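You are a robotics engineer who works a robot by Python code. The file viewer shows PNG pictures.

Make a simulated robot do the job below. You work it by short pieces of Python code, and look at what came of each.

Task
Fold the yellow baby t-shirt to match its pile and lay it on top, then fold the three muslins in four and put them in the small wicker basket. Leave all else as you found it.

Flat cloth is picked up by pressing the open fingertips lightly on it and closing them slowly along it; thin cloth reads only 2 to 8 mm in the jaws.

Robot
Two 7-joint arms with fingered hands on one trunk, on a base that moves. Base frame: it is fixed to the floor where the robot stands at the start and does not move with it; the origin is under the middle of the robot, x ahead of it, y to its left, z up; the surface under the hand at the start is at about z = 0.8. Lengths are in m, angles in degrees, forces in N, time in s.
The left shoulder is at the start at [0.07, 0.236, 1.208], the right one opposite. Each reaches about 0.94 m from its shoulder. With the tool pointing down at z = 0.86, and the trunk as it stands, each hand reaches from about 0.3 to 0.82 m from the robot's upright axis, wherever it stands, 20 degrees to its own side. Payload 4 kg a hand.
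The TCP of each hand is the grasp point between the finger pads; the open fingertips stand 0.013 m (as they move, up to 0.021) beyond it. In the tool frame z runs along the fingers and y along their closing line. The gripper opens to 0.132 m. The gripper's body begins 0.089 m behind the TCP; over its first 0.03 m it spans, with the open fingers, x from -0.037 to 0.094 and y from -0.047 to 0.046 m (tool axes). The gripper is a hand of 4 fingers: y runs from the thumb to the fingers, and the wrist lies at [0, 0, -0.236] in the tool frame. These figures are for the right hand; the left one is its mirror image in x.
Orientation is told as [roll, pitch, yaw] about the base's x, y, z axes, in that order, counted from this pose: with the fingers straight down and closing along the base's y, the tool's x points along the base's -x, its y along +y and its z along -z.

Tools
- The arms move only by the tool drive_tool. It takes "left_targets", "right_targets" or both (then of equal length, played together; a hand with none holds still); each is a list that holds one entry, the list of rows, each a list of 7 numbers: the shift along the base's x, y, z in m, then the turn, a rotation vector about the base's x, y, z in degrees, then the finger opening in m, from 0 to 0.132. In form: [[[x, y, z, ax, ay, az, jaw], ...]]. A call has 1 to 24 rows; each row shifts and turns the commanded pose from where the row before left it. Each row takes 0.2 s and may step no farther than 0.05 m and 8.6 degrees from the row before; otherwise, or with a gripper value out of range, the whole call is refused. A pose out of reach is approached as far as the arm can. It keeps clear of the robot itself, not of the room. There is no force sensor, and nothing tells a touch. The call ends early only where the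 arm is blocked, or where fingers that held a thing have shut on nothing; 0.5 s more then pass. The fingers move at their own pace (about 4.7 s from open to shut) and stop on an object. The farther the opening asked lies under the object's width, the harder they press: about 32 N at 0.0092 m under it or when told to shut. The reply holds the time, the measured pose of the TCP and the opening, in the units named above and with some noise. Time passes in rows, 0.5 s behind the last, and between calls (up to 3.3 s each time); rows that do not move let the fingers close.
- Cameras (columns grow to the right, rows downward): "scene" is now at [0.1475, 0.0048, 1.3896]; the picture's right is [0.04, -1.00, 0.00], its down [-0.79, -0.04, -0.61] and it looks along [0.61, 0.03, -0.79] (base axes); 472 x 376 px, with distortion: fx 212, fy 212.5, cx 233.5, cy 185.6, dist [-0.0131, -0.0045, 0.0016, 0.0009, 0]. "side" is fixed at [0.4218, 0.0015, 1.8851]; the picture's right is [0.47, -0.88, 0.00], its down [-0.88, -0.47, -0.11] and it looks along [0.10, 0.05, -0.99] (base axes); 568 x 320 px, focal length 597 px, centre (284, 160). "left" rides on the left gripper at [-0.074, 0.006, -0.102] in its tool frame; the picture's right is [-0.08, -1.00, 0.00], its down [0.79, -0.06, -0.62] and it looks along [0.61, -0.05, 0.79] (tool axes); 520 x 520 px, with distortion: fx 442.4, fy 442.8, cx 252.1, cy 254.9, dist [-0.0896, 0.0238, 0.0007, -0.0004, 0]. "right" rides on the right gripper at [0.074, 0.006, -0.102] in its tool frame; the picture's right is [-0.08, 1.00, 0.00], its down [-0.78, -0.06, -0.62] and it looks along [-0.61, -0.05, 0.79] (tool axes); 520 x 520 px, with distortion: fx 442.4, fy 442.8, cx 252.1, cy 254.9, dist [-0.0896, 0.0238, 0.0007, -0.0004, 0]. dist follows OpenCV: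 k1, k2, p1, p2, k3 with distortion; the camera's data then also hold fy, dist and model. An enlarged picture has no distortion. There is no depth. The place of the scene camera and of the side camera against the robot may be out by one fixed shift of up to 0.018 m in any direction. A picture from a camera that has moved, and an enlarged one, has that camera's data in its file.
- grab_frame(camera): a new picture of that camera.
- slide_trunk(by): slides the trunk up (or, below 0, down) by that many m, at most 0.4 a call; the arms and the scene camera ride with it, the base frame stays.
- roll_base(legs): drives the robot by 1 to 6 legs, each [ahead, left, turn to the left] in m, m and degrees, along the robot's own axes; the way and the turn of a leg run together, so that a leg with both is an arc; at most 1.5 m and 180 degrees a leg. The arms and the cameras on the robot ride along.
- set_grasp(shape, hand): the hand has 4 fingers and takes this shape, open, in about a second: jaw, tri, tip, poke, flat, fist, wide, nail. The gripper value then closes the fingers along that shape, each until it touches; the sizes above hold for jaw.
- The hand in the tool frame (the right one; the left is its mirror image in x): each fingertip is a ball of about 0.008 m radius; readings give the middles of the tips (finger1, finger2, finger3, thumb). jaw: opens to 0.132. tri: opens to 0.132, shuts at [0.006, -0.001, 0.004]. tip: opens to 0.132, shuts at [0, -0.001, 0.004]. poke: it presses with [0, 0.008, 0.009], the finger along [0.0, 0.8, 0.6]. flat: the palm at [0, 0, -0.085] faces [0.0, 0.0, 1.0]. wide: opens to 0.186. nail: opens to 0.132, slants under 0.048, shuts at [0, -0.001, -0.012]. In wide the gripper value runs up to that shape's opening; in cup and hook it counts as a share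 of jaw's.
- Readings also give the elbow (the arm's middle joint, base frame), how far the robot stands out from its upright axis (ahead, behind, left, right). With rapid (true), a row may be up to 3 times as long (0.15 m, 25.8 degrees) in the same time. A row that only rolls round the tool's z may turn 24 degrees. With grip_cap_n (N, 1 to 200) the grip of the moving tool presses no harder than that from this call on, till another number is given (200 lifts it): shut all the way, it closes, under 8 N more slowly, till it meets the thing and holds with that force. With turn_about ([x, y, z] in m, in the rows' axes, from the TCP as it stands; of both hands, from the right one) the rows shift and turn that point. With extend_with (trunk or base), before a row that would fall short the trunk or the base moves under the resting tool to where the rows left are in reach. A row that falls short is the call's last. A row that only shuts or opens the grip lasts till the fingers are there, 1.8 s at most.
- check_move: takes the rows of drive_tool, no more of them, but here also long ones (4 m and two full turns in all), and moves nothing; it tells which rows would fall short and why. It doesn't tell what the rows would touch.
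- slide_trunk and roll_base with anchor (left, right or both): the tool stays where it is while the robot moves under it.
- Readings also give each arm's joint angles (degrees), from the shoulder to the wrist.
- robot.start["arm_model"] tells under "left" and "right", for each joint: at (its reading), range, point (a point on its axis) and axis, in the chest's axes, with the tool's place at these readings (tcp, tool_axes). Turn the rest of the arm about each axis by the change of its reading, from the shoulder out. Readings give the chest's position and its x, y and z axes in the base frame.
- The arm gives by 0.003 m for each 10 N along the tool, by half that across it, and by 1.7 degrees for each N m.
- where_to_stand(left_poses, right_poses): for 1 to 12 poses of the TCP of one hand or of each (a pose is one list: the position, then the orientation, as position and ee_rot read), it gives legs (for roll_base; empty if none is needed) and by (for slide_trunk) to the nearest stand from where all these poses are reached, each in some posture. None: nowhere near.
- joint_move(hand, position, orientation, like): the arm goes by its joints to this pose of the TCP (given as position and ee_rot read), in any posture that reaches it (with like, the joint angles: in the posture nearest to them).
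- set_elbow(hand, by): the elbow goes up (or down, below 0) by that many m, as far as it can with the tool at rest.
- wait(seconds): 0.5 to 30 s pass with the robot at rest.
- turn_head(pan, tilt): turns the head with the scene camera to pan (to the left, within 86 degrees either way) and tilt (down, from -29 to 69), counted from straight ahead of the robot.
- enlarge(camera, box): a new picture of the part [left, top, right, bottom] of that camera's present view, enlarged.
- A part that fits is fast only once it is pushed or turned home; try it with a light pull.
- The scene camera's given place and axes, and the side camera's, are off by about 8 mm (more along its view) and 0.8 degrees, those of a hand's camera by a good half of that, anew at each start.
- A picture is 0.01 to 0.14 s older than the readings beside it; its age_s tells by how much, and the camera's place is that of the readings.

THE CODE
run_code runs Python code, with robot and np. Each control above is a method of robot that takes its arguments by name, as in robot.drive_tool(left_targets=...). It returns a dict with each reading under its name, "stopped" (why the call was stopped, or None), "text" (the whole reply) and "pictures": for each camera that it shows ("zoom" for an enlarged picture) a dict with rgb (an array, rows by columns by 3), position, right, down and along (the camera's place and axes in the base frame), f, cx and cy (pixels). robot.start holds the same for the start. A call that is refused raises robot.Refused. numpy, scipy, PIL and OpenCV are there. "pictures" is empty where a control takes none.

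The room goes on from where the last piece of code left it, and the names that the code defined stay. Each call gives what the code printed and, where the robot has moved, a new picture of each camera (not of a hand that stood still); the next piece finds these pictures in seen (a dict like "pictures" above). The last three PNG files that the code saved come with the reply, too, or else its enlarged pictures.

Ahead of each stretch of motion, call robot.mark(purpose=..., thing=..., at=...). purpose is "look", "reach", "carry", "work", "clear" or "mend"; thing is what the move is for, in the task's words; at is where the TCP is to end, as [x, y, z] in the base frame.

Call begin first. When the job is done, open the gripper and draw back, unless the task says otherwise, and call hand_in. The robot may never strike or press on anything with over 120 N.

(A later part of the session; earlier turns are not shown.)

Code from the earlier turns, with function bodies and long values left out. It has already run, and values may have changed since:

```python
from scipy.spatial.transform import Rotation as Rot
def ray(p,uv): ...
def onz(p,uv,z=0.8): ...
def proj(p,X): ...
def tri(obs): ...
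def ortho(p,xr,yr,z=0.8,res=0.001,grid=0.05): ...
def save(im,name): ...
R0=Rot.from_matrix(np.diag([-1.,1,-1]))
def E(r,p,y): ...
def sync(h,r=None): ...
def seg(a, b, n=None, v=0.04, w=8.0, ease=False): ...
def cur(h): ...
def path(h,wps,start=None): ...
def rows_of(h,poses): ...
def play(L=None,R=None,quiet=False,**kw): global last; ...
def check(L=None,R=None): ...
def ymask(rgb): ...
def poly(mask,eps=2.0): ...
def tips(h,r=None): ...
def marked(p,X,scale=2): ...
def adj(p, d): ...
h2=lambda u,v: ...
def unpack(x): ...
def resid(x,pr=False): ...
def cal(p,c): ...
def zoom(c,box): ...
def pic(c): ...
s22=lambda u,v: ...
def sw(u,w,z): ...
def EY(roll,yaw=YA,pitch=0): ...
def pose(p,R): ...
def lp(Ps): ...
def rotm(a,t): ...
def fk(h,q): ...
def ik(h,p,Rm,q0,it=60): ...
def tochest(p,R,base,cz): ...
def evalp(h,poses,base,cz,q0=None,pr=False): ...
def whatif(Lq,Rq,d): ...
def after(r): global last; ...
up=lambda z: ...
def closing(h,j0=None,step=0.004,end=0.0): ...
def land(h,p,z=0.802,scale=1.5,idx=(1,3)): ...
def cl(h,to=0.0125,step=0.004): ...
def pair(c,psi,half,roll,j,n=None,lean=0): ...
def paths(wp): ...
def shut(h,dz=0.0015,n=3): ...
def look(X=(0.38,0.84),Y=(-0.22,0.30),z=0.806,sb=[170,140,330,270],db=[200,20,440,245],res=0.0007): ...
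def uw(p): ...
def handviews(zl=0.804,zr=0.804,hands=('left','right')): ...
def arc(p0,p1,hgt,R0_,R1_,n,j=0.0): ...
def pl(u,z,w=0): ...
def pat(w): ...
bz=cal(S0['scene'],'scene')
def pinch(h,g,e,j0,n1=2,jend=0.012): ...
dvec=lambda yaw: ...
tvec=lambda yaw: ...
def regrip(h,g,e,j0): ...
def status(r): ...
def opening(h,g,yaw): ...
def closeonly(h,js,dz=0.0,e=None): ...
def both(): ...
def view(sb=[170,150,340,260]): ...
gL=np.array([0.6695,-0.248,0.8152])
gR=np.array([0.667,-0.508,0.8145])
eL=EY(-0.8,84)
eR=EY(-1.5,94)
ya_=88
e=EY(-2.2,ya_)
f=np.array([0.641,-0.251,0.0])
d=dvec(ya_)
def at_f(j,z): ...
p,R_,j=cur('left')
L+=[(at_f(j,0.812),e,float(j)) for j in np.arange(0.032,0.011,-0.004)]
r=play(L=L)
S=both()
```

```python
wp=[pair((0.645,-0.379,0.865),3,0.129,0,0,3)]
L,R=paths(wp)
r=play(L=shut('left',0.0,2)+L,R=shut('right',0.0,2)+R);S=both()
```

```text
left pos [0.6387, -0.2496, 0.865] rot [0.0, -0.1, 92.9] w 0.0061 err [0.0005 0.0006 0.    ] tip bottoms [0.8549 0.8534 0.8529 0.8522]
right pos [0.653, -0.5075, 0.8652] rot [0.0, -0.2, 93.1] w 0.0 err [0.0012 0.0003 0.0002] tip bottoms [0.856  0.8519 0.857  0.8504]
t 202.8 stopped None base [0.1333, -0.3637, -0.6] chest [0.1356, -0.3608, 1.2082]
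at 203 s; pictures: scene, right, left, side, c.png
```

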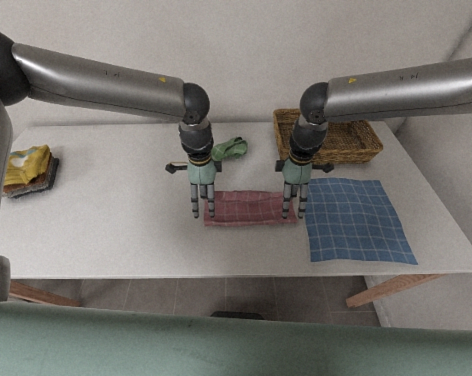

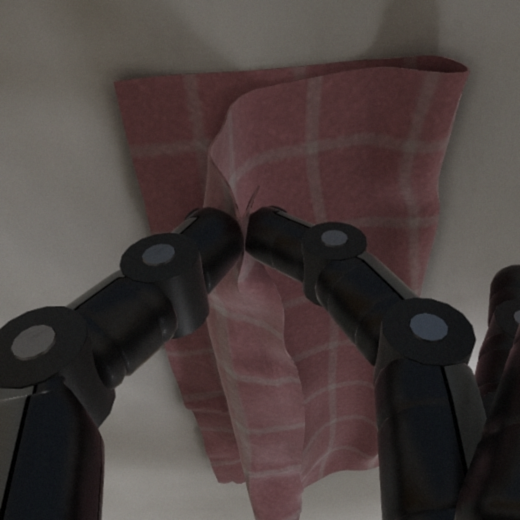

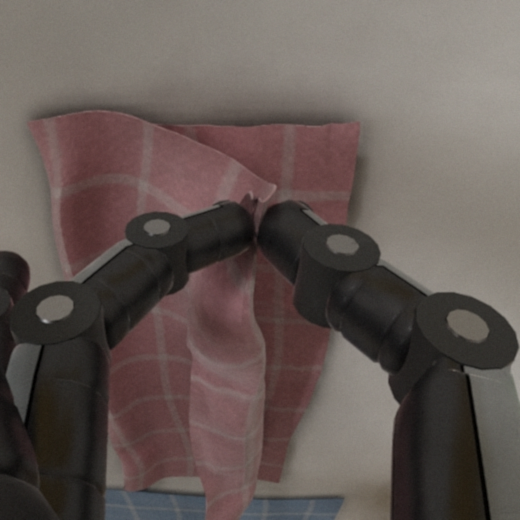

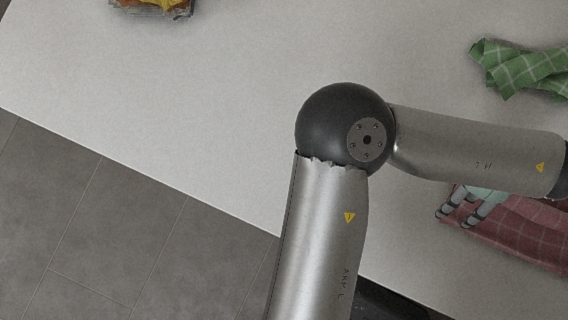

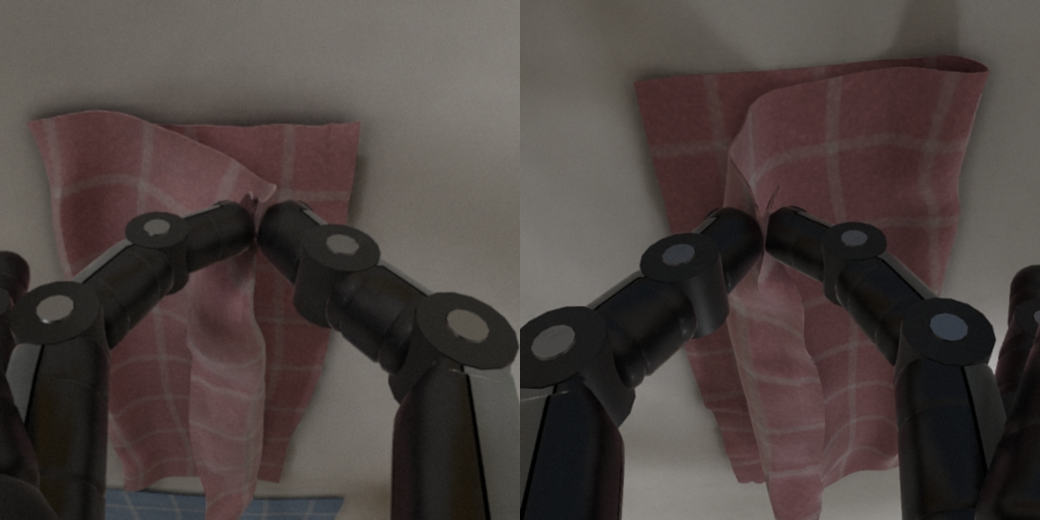

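```python
wp=[pair((0.58,-0.378,0.95),3,0.129,-5,0,3),pair((0.525,-0.378,1.05),3,0.129,-16,0,3),pair((0.505,-0.378,1.105),3,0.129,-22,0,2),pair((0.515,-0.378,1.10),3,0.129,-22,0,1),pair((0.57,-0.375,1.05),3,0.129,-16,0,3),pair((0.685,-0.369,0.935),3,0.129,-4,0,6),pair((0.675,-0.37,0.94),3,0.129,-2,0,1)]
L,R=paths(wp)
r=check(L=L,R=R)
if 'every row' in r['text']:
    robot.mark(purpose='mend',thing='pink muslin',at=[0.55,-0.25,0.813])
    r=play(L=L,R=R);a=view([170,140,340,270]);S=both()
```

```text
left hand would fall short: row 8 (row 8: joint 4, 5 at its end (1 is at the shoulder); short by 0.015 m and 2.0 degrees; another posture of the arm reaches the last pose; with extend_with the robot looks for a place from which the rows are in reach)
right hand would fall short: row 8 (row 8: joint 4, 5 at its end (1 is at the shoulder); short by 0.026 m and 3.0 degrees; another posture of the arm reaches the last pose; with extend_with the robot looks for a place from which the rows are in reach)
left fingertips at the last pose, as now bent (base frame): [[0.588, -0.222, 0.933], [0.662, -0.241, 0.936], [0.592, -0.268, 0.932], [0.679, -0.24, 0.936]]
right fingertips at the last pose, as now bent (base frame): [[0.601, -0.526, 0.934], [0.675, -0.499, 0.933], [0.597, -0.48, 0.935], [0.692, -0.498, 0.934]]
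at 203 s; pictures: scene, side
```

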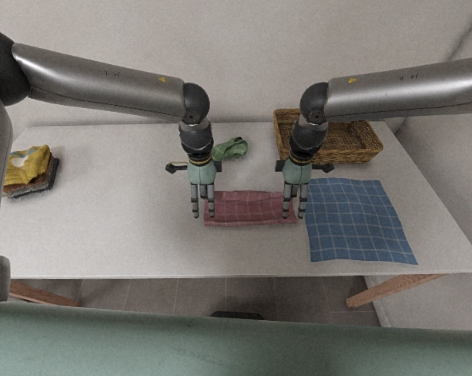

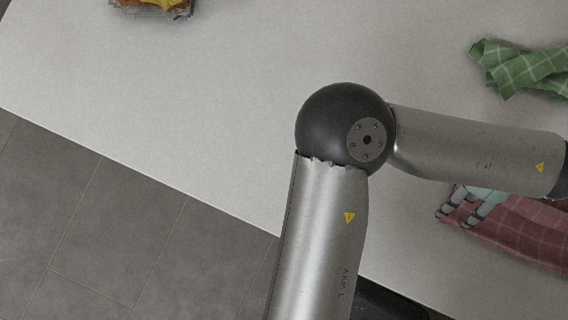

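```python
for tl,x0 in((-10,0.535),(-5,0.535),(-12,0.56)):
    wp=[pair((0.59,-0.378,0.95),3,0.129,-3,0,3),pair((x0+0.015,-0.378,1.05),3,0.129,tl*0.8,0,3),pair((x0,-0.378,1.105),3,0.129,tl,0,2),pair((x0+0.01,-0.378,1.10),3,0.129,tl,0,1),pair((x0+0.065,-0.375,1.05),3,0.129,tl*0.8,0,3),pair((x0+0.175,-0.369,0.935),3,0.129,-4,0,6),pair((x0+0.165,-0.37,0.94),3,0.129,-2,0,1)]
    L,R=paths(wp)
    r=check(L=L,R=R)
    if 'every row' in r['text']:
        print(tl,x0)
        robot.mark(purpose='mend',thing='pink muslin',at=[0.57,-0.25,0.813])
        r=play(L=L,R=R);a=view([170,140,340,270]);S=both();break
```

```text
every row is in reach
left fingertips at the last pose, as now bent (base frame): [[0.613, -0.222, 0.933], [0.687, -0.241, 0.936], [0.617, -0.268, 0.932], [0.704, -0.24, 0.936]]
right fingertips at the last pose, as now bent (base frame): [[0.626, -0.526, 0.934], [0.699, -0.499, 0.933], [0.622, -0.48, 0.935], [0.716, -0.498, 0.934]]
-10 0.535
left pos [0.6936, -0.2403, 0.9389] rot [-2.3, 0.1, 92.8] w 0.0061 err [ 0.0004  0.0009 -0.0011] tip bottoms [0.9243 0.927  0.9237 0.9265]
right pos [0.707, -0.4988, 0.9389] rot [-2.0, 0.2, 93.1] w 0.0 err [ 0.0002  0.     -0.0011] tip bottoms [0.9247 0.9253 0.9246 0.9244]
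t 207.9 stopped None base [0.1333, -0.3637, -0.6] chest [0.1359, -0.3604, 1.2078]
at 208 s; pictures: scene, right, left, side, a.png, c.png
```

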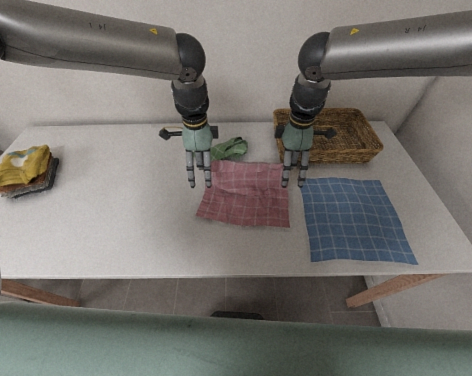

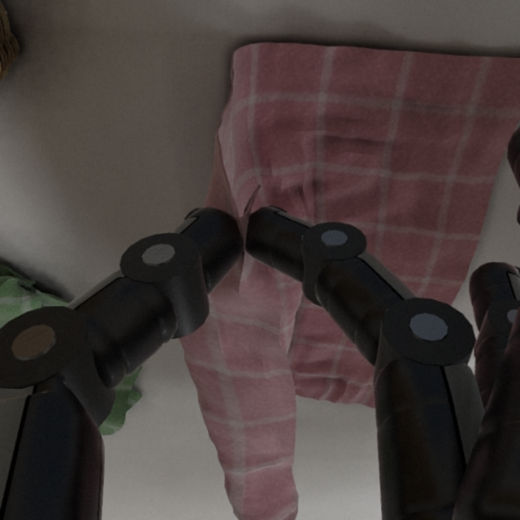

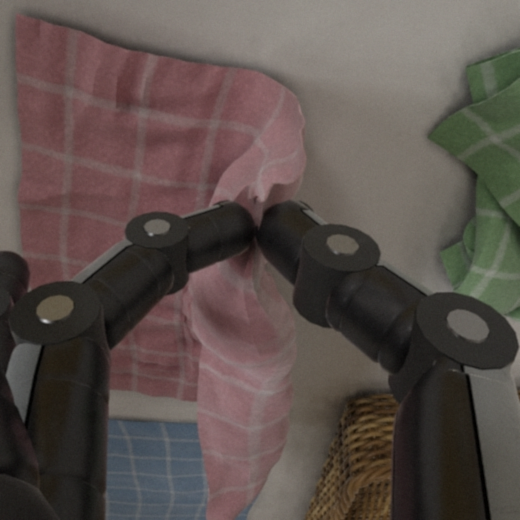

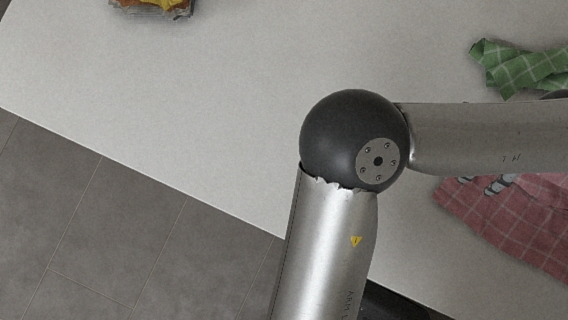

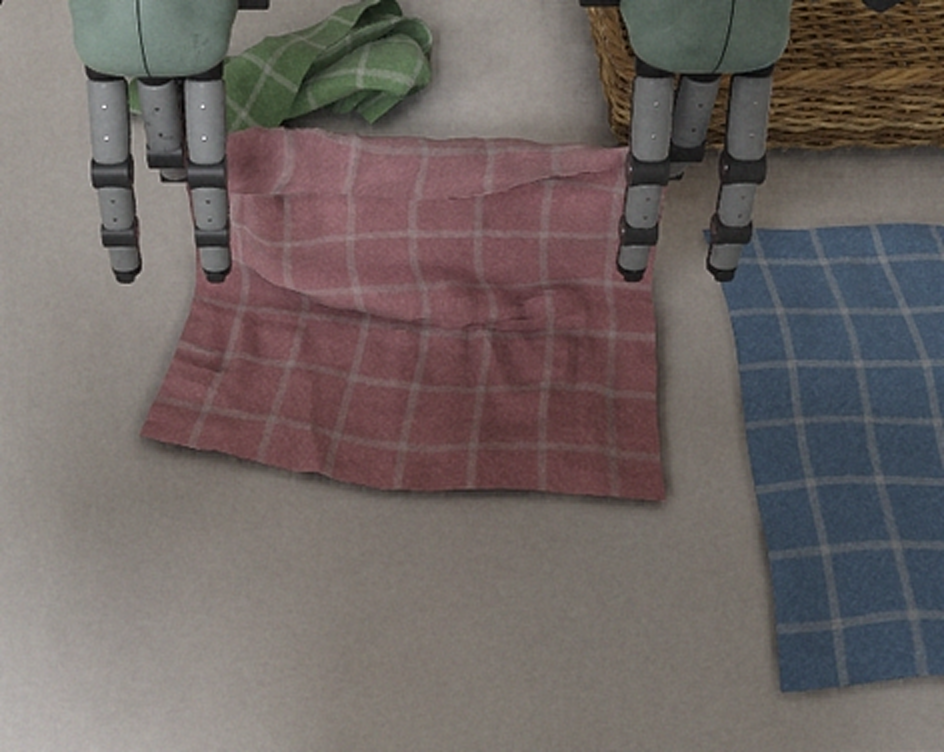

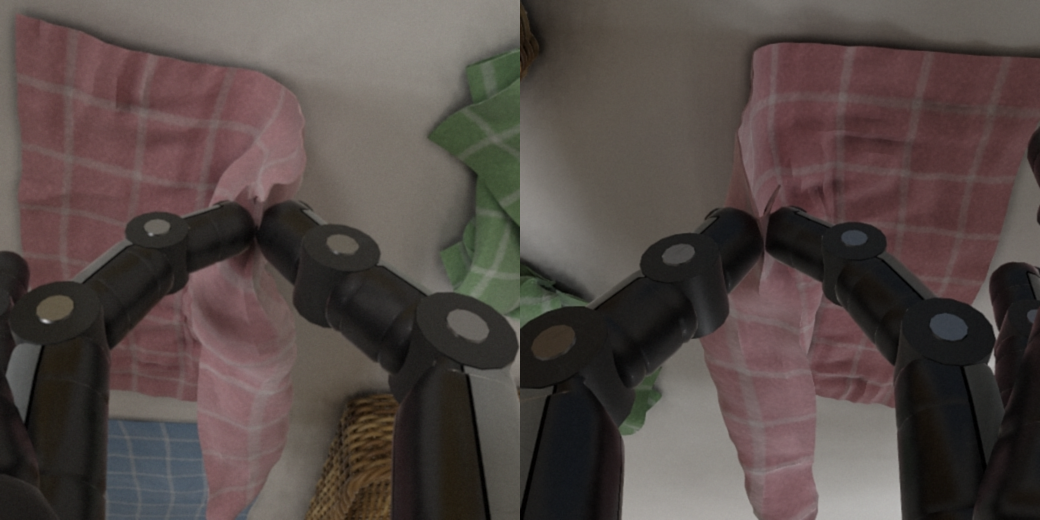

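```python
NL=onz(a,h2(140,436),0.801);NL2=onz(S['left'],(16,15),0.801);NR=onz(a,h2(666,500),0.801)
print(NL,NL2,NR,np.linalg.norm(NL-NR),onz(a,h2(195,310),0.801),onz(a,h2(657,310),0.801))
def frame(A,B):
    psi=np.degrees(np.arctan2(-(A-B)[0],(A-B)[1]));u=np.array([np.cos(np.radians(psi)),np.sin(np.radians(psi)),0]);return psi,u,np.array([-u[1],u[0],0])
NL=(NL+NL2)/2;psi,u,w=frame(NL,NR);print(psi)
c=(NL+NR)/2+0.026*u+0.002*w;c[2]=0
wp=[pair(c+0.055*u+up(0.905),psi*0.6,0.129,0,0,3),pair(c+0.012*u+up(0.862),psi,0.130,2,0,3),pair(c-0.002*u+up(0.832),psi,0.131,3,0,2)]
L,R=paths(wp)
r=check(L=L,R=R)
if 'every row' in r['text']:
    r=play(L=L,R=R);a=view([170,150,340,260]);S=both()
```

```text
[ 0.5912 -0.2129  0.801 ] [ 0.5804 -0.2152  0.801 ] [ 0.5641 -0.5145  0.801 ] 0.3028125933947591 [ 0.6827 -0.2332  0.801 ] [ 0.6958 -0.5239  0.801 ]
-4.136098213989132
every row is in reach
left fingertips at the last pose, as now bent (base frame): [[0.533, -0.204, 0.831], [0.602, -0.232, 0.828], [0.529, -0.25, 0.831], [0.619, -0.234, 0.828]]
right fingertips at the last pose, as now bent (base frame): [[0.51, -0.512, 0.831], [0.582, -0.494, 0.825], [0.514, -0.466, 0.831], [0.599, -0.495, 0.826]]
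left pos [0.6086, -0.2328, 0.8314] rot [2.9, -0.2, 85.9] w 0.0061 err [ 0.0001  0.0005 -0.0006] tip bottoms [0.824  0.8202 0.8232 0.8181]
right pos [0.5897, -0.4948, 0.8313] rot [3.2, -0.1, 85.9] w 0.0 err [ 0.0001 -0.0001 -0.0007] tip bottoms [0.824  0.8184 0.8242 0.816 ]
t 210.4 stopped None base [0.1333, -0.3637, -0.6] chest [0.1358, -0.3605, 1.208]
at 210 s; pictures: scene, right, left, side, a.png, c.png
```

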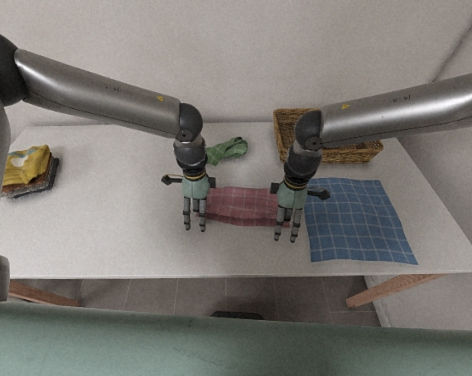

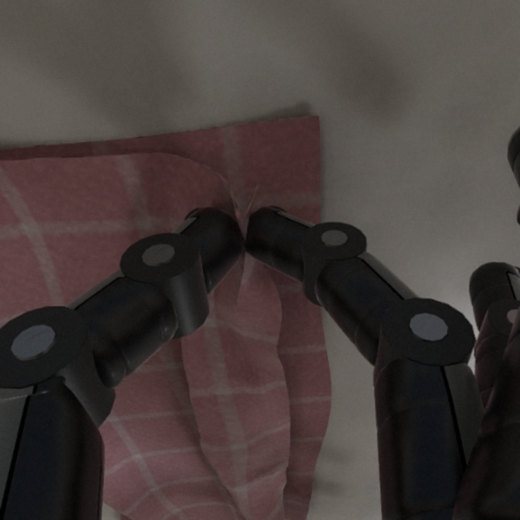

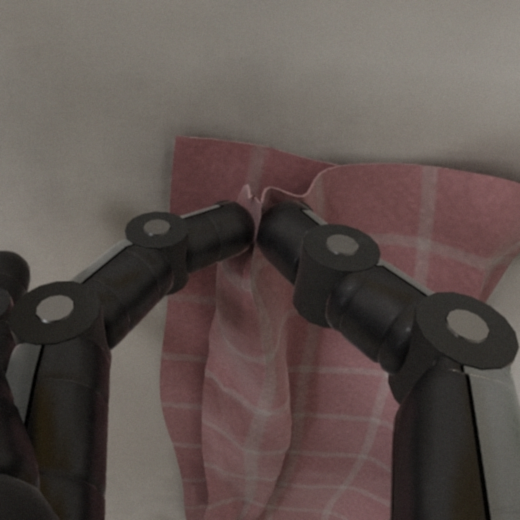

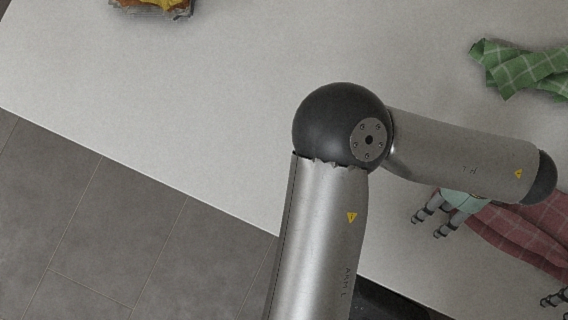

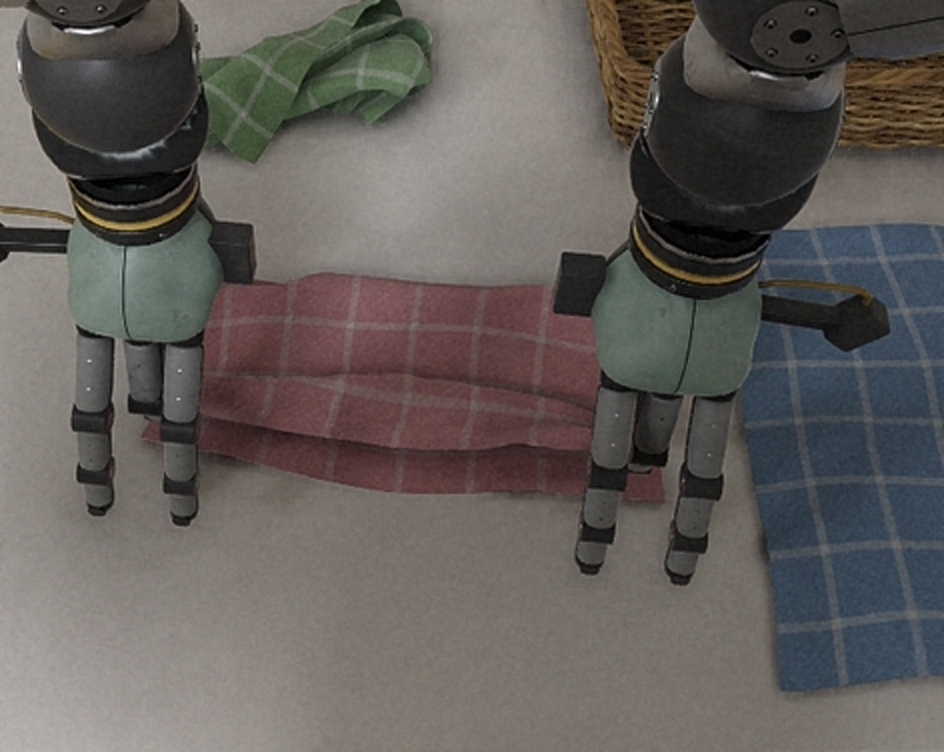

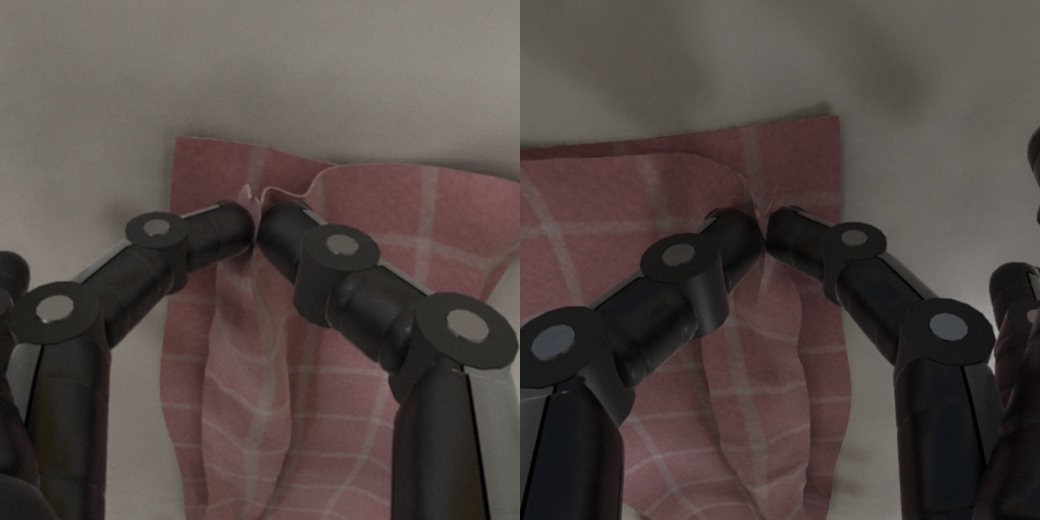

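```python
c1=c-0.009*u
wp=[pair(c1+up(0.821),psi,0.133,1,0,2),pair(c1+up(0.8145),psi,0.134,-1,0,1)]
for k,j in enumerate(np.arange(0.012,0.0361,0.004)):
    wp.append(pair(c1-u*0.0018*(k+1)+up(0.8138),psi,0.134+0.0004*k,-1,float(j),1))
wp+=[pair(c1-u*0.0126+up(0.8138),psi,0.1365,-1,0.036,1),pair(c1-u*0.012+up(0.87),psi,0.135,0,0.036,2)]
L,R=paths(wp)
robot.mark(purpose='clear',thing='pink muslin',at=list(map(float,L[-1][0])))
r=play(L=L,R=R);a=view([170,150,340,260]);S=both()
save(ortho(a,(0.5,0.78),(-0.56,-0.17),z=0.805,res=0.0005),'b.png')
```

```text
left pos [0.5896, -0.2276, 0.8692] rot [0.0, -0.1, 85.8] w 0.036 err [-0.0002  0.0004 -0.0008] tip bottoms [0.8729 0.8571 0.8733 0.8552]
right pos [0.5705, -0.4977, 0.8691] rot [0.0, -0.2, 85.9] w 0.0371 err [ 0.0002 -0.0004 -0.0009] tip bottoms [0.873  0.8567 0.87   0.8559]
t 214.0 stopped None base [0.1333, -0.3637, -0.6] chest [0.1351, -0.3605, 1.2083]
at 214 s; pictures: scene, right, left, side, a.png, c.png, b.png
```

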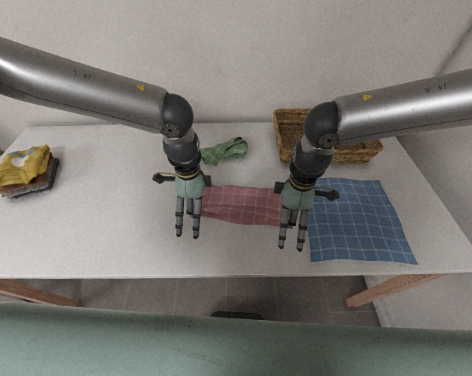

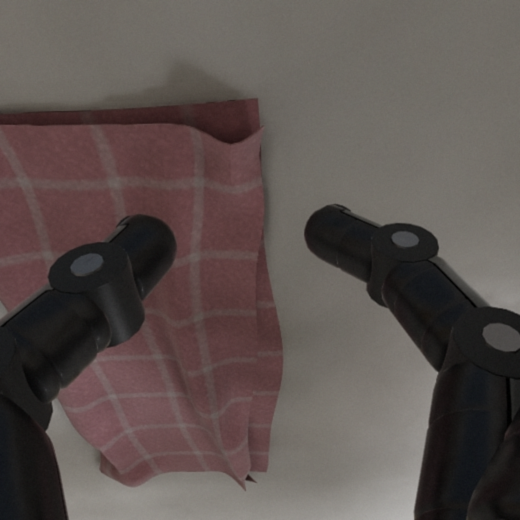

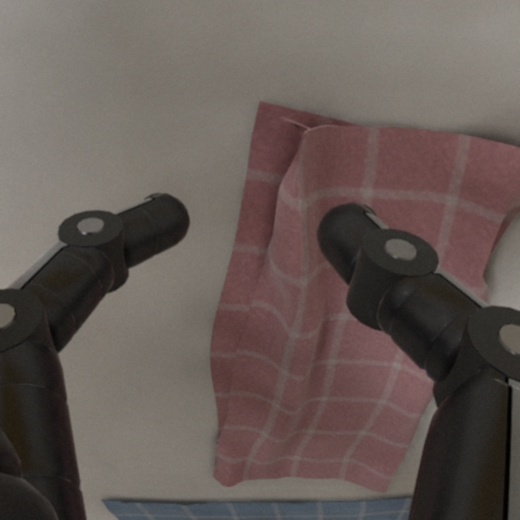

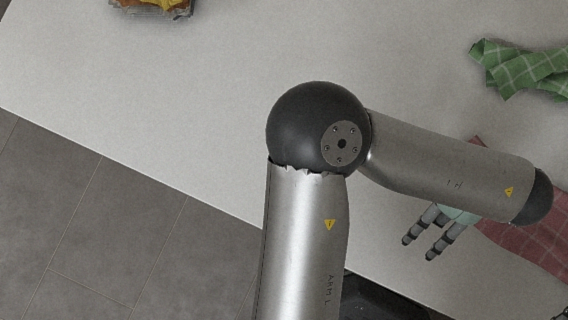

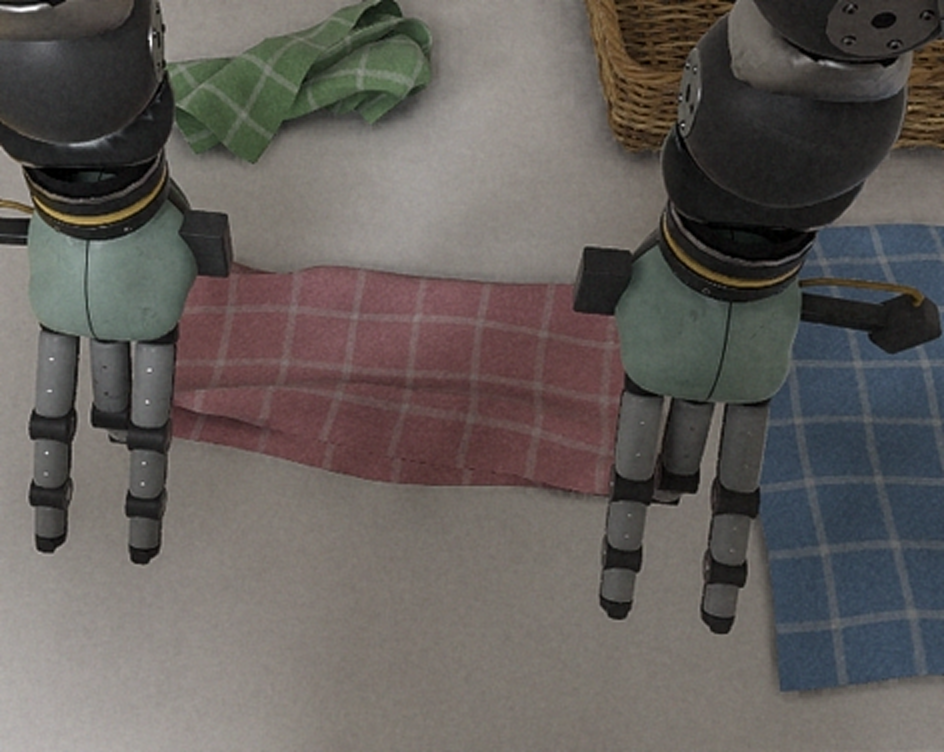

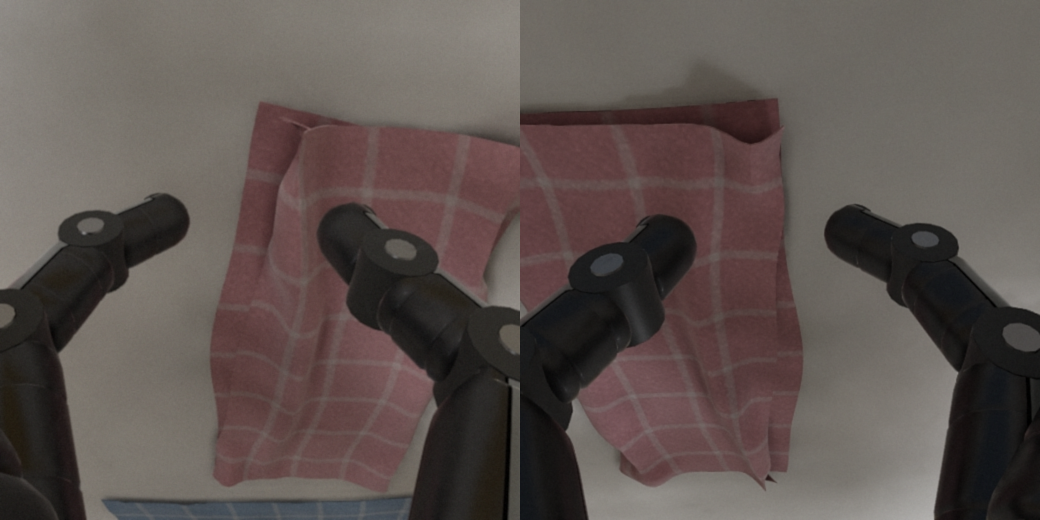

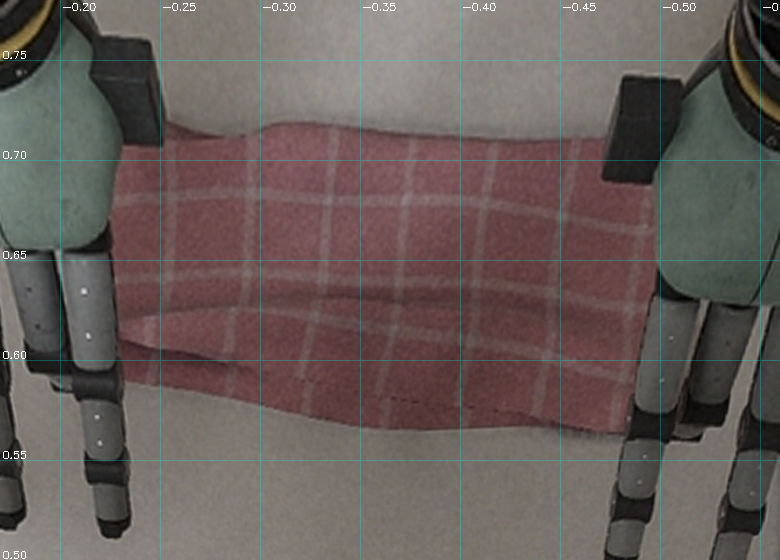

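```python
def tandem(c,psi,half,roll,j,n=None,rl=None,leanL=3,leanR=10,pitch=0):
    # left hand far, right hand near; thumbs toward -y
    u=np.array([np.cos(np.radians(psi)),np.sin(np.radians(psi)),0]);c=np.array(c,float);Rz=Rot.from_euler('z',psi,degrees=True)
    f=lambda le,ro:Rz*Rot.from_euler('x',ro,degrees=True)*Rot.from_euler('y',le+pitch,degrees=True)
    return (c+half*u,f(leanL,roll if rl is None else rl),j,n),(c-half*u,f(-leanR,roll),j,n)
cm=np.array([0.643,-0.370,0.0]);ps=-4.5
wl,wr=tandem(cm+up(0.85),ps,0.054,-1.5,0.04,rl=-1.0)
print((wl[1]*R0).apply([0,0,1]),(wr[1]*R0).apply([0,0,1]))
L=path('left',[([0.685,-0.27,0.885],EY(0,35),0.04,7),(wl[0],wl[1],0.04,6)])
R=path('right',[([0.565,-0.46,0.885],EY(0,35),0.04,7),(wr[0],wr[1],0.04,6)])
chk=[tandem(cm+up(0.812),ps,0.054,-1.5,0.04),tandem(cm+up(1.06),ps,0.054,0,0,pitch=-8)]
r=check(L=L+[w[0][:3] for w in chk],R=R+[w[1][:3] for w in chk])
if 'every row' in r['text']:
    robot.mark(purpose='reach',thing='pink muslin',at=list(map(float,wl[0])))
    r=play(L=L,R=R);S=handviews(0.803,0.803)
```

```text
[-0.0535 -0.0133 -0.9985] [ 0.1711 -0.0393 -0.9845]
every row is in reach
left fingertips at the last pose, as now bent (base frame): [[0.727, -0.274, 1.073], [0.7, -0.348, 1.054], [0.682, -0.271, 1.069], [0.695, -0.402, 1.055]]
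right fingertips at the last pose, as now bent (base frame): [[0.572, -0.261, 1.063], [0.593, -0.34, 1.054], [0.616, -0.267, 1.076], [0.588, -0.394, 1.056]]
left pos [0.6971, -0.3751, 0.8492] rot [-1.2, 3.1, -4.6] w 0.0388 err [ 0.0003 -0.0009 -0.0008] tip bottoms [0.8495 0.8355 0.8524 0.8359]
right pos [0.5896, -0.3659, 0.8487] rot [-1.6, -9.9, -4.2] w 0.0405 err [ 0.0004 -0.0001 -0.0013] tip bottoms [0.8457 0.8352 0.8505 0.8364]
t 217.8 stopped None base [0.1333, -0.3637, -0.6] chest [0.136, -0.3607, 1.2083]
at 218 s; pictures: scene, right, left, side, c.png
```

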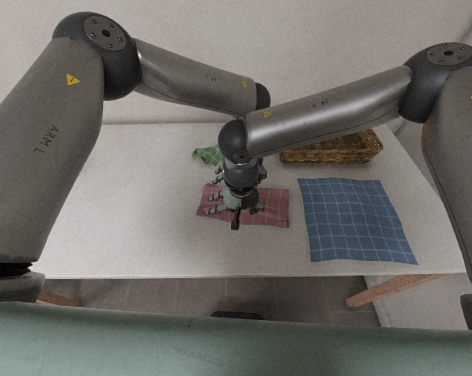

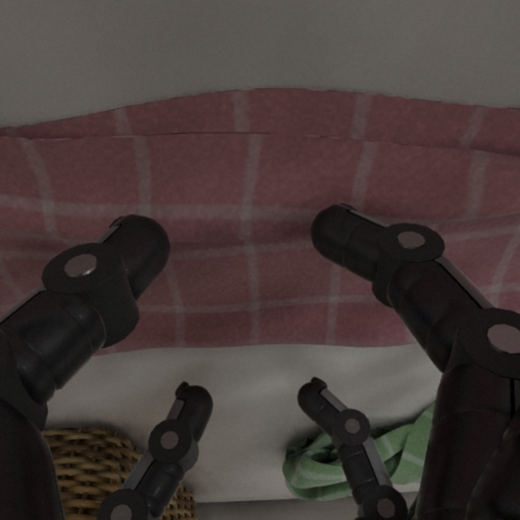

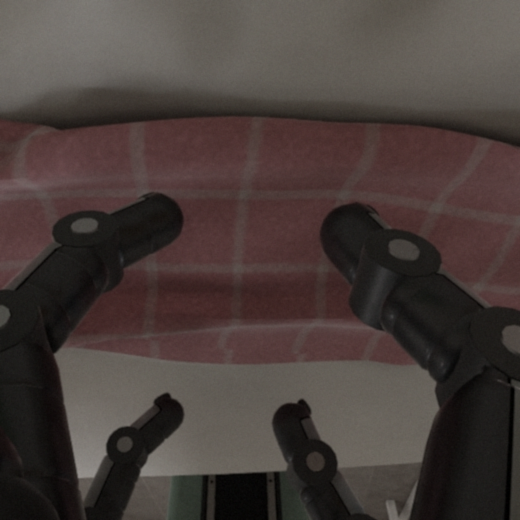

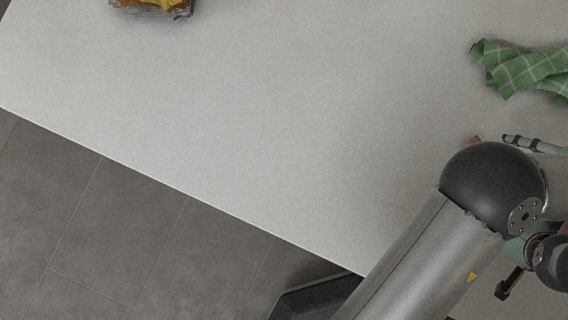

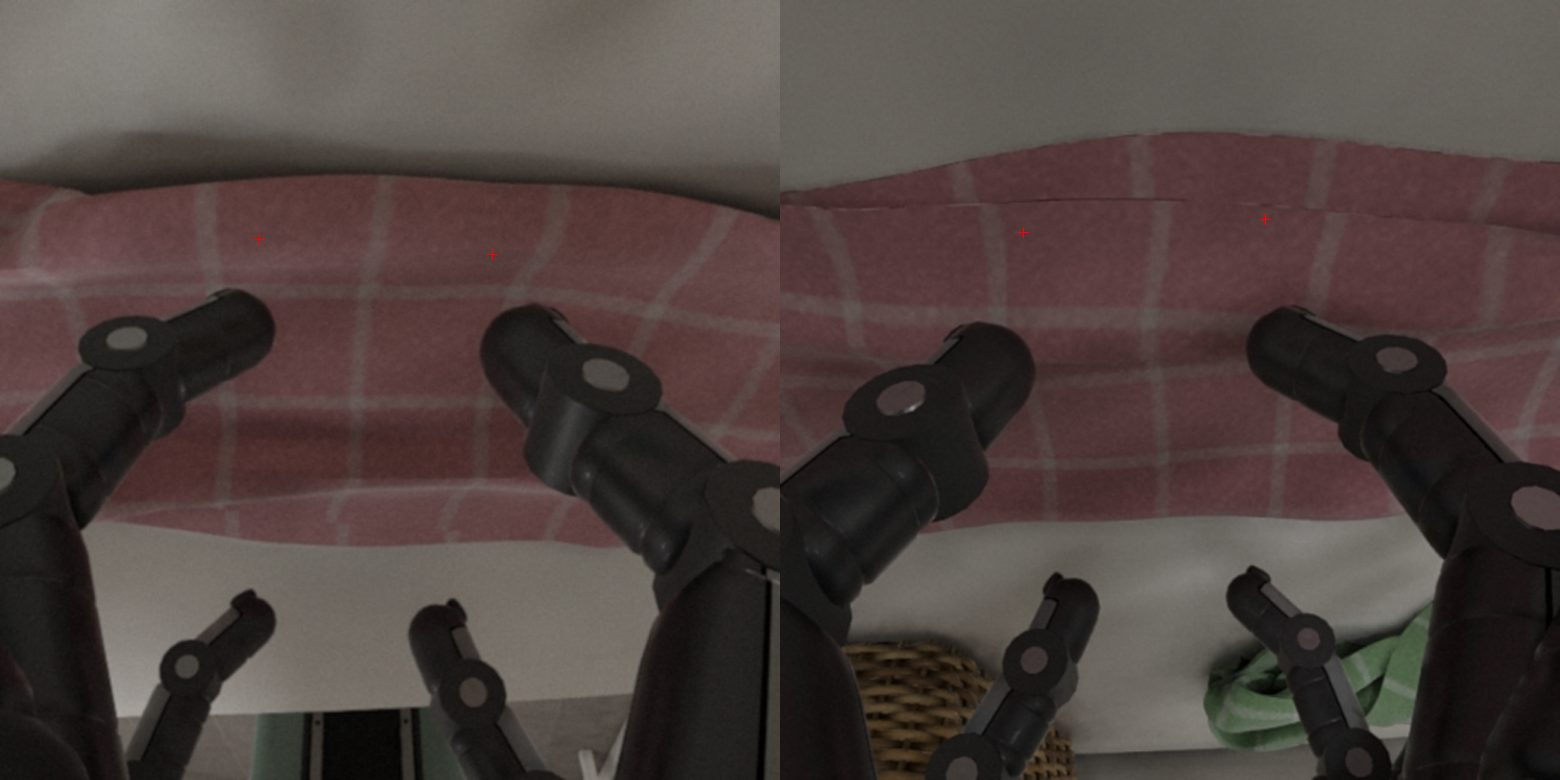

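```python
cm=np.array([0.648,-0.370,0.0])
wl,wr=tandem(cm+up(0.811),ps,0.051,-1.5,0.04,rl=-1.0,leanL=4,leanR=12)
robot.mark(purpose='work',thing='pink muslin',at=list(map(float,wl[0])))
r=play(L=pinch('left',wl[0],wl[1],0.04,n1=3,jend=0.016),R=pinch('right',wr[0],wr[1],0.04,n1=3,jend=0.016))
print(r['left_fingertips'],r['right_fingertips']);S=both()
```

```text
left pos [0.6993, -0.3741, 0.8112] rot [-1.3, 3.7, -4.6] w 0.0126 err [ 0.0005 -0.0001  0.0002] tip bottoms [0.803  0.7995 0.8045 0.7992]
right pos [0.5971, -0.366, 0.8114] rot [-1.3, -12.0, -4.2] w 0.0136 err [-0.0001 -0.      0.0004] tip bottoms [0.7969 0.8016 0.8054 0.8   ]
t 221.6 stopped None base [0.1333, -0.3637, -0.6] chest [0.1353, -0.3606, 1.2092]
[[-0.0221, 0.0917, -0.0033], [-0.0003, 0.0074, 0.0035], [0.0234, 0.0897, -0.0018], [0.0, -0.0132, 0.0023]] [[0.0231, 0.0883, -0.0003], [0.0, 0.0048, 0.0017], [-0.0225, 0.0867, 0.0008], [0.0005, -0.0128, 0.0016]]
at 222 s; pictures: scene, right, left, side, c.png
```

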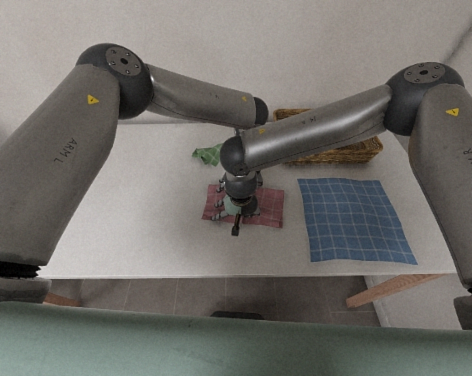

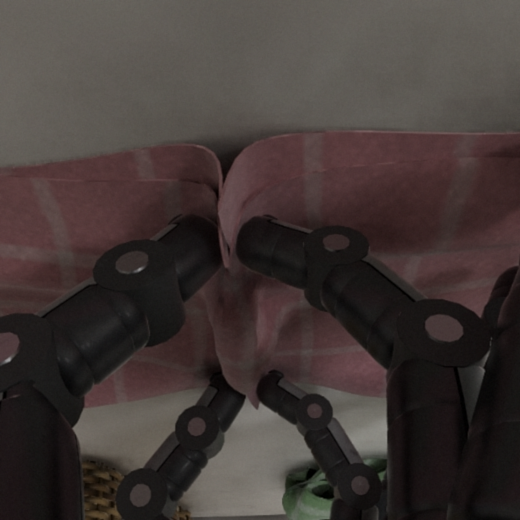

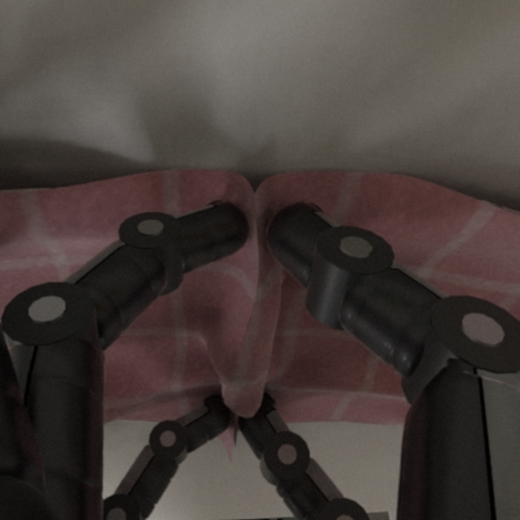

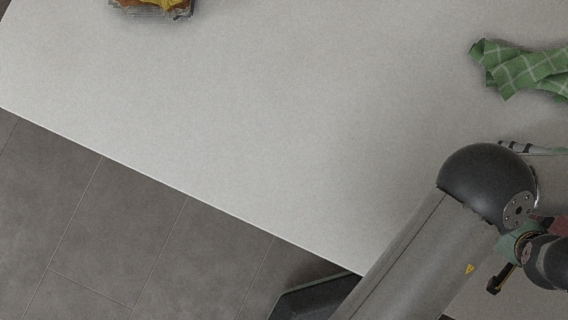

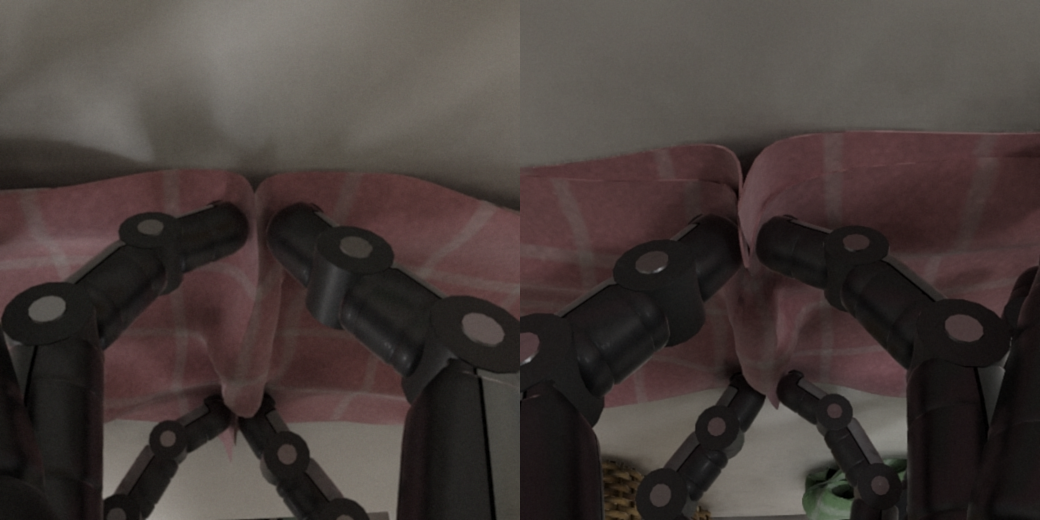

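```python
robot.mark(purpose='carry',thing='pink muslin',at=[1.0,-0.70,0.83])
kw=dict(leanL=4,leanR=12)
wp=[tandem(cm+up(0.8135),ps,0.051,0,0,1,**kw),tandem(cm+up(0.8135),ps,0.051,1,0,1,**kw),tandem(cm+up(0.87),ps,0.051,1,0,2,**kw),tandem(cm+[0.01,0,1.05],ps,0.051,0,0,6,pitch=-8,**kw)]
L,R=paths(wp)
r=play(L=L,R=R)
sc=pic('scene')
for nm,u0,u1 in(('FL',(352.9,98.3),(275,110.5)),('FR',(428.6,96.4),(358,109.5)),('NR',(462,129.3),(382,148.5)),('NL',(375,131.7),(282,146))):
    print(nm,tri([(bz,u0),(sc,u1)]),onz(sc,u1,0.875))
a=view([255,95,395,175]);b=zoom('scene',[190,130,300,230]);save(b['rgb'],'b.png');S=both()
```

```text
left pos [0.7093, -0.3748, 1.0493] rot [0.3, -4.1, -4.4] w 0.0088 err [ 0.0005 -0.0008 -0.0007] tip bottoms [1.0403 1.0385 1.0365 1.0368]
right pos [0.6075, -0.3664, 1.0496] rot [0.0, -20.0, -4.3] w 0.0082 err [ 0.0003 -0.0004 -0.0004] tip bottoms [1.0329 1.0392 1.0485 1.0376]
t 224.2 stopped None base [0.1332, -0.3637, -0.6] chest [0.135, -0.3608, 1.2087]
FL (array([ 1.0634, -0.4922,  0.8826]), [0.0034345224438443907, 0.0034345224438444796]) [ 1.0816 -0.4943  0.875 ]
FR (array([ 1.0854, -0.8448,  0.8897]), [0.0007269142334431927, 0.0007269142334427326]) [ 1.1077 -0.8584  0.875 ]
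NR (array([ 0.8436, -0.854 ,  0.8899]), [0.0013731139095290285, 0.001373113909529081]) [ 0.8586 -0.868   0.875 ]
NL (array([ 0.8161, -0.4977,  0.8953]), [0.010145326723265725, 0.01014532672326559]) [ 0.8542 -0.5035  0.875 ]
at 226 s; pictures: scene, right, left, side, a.png, b.png, c.png
```

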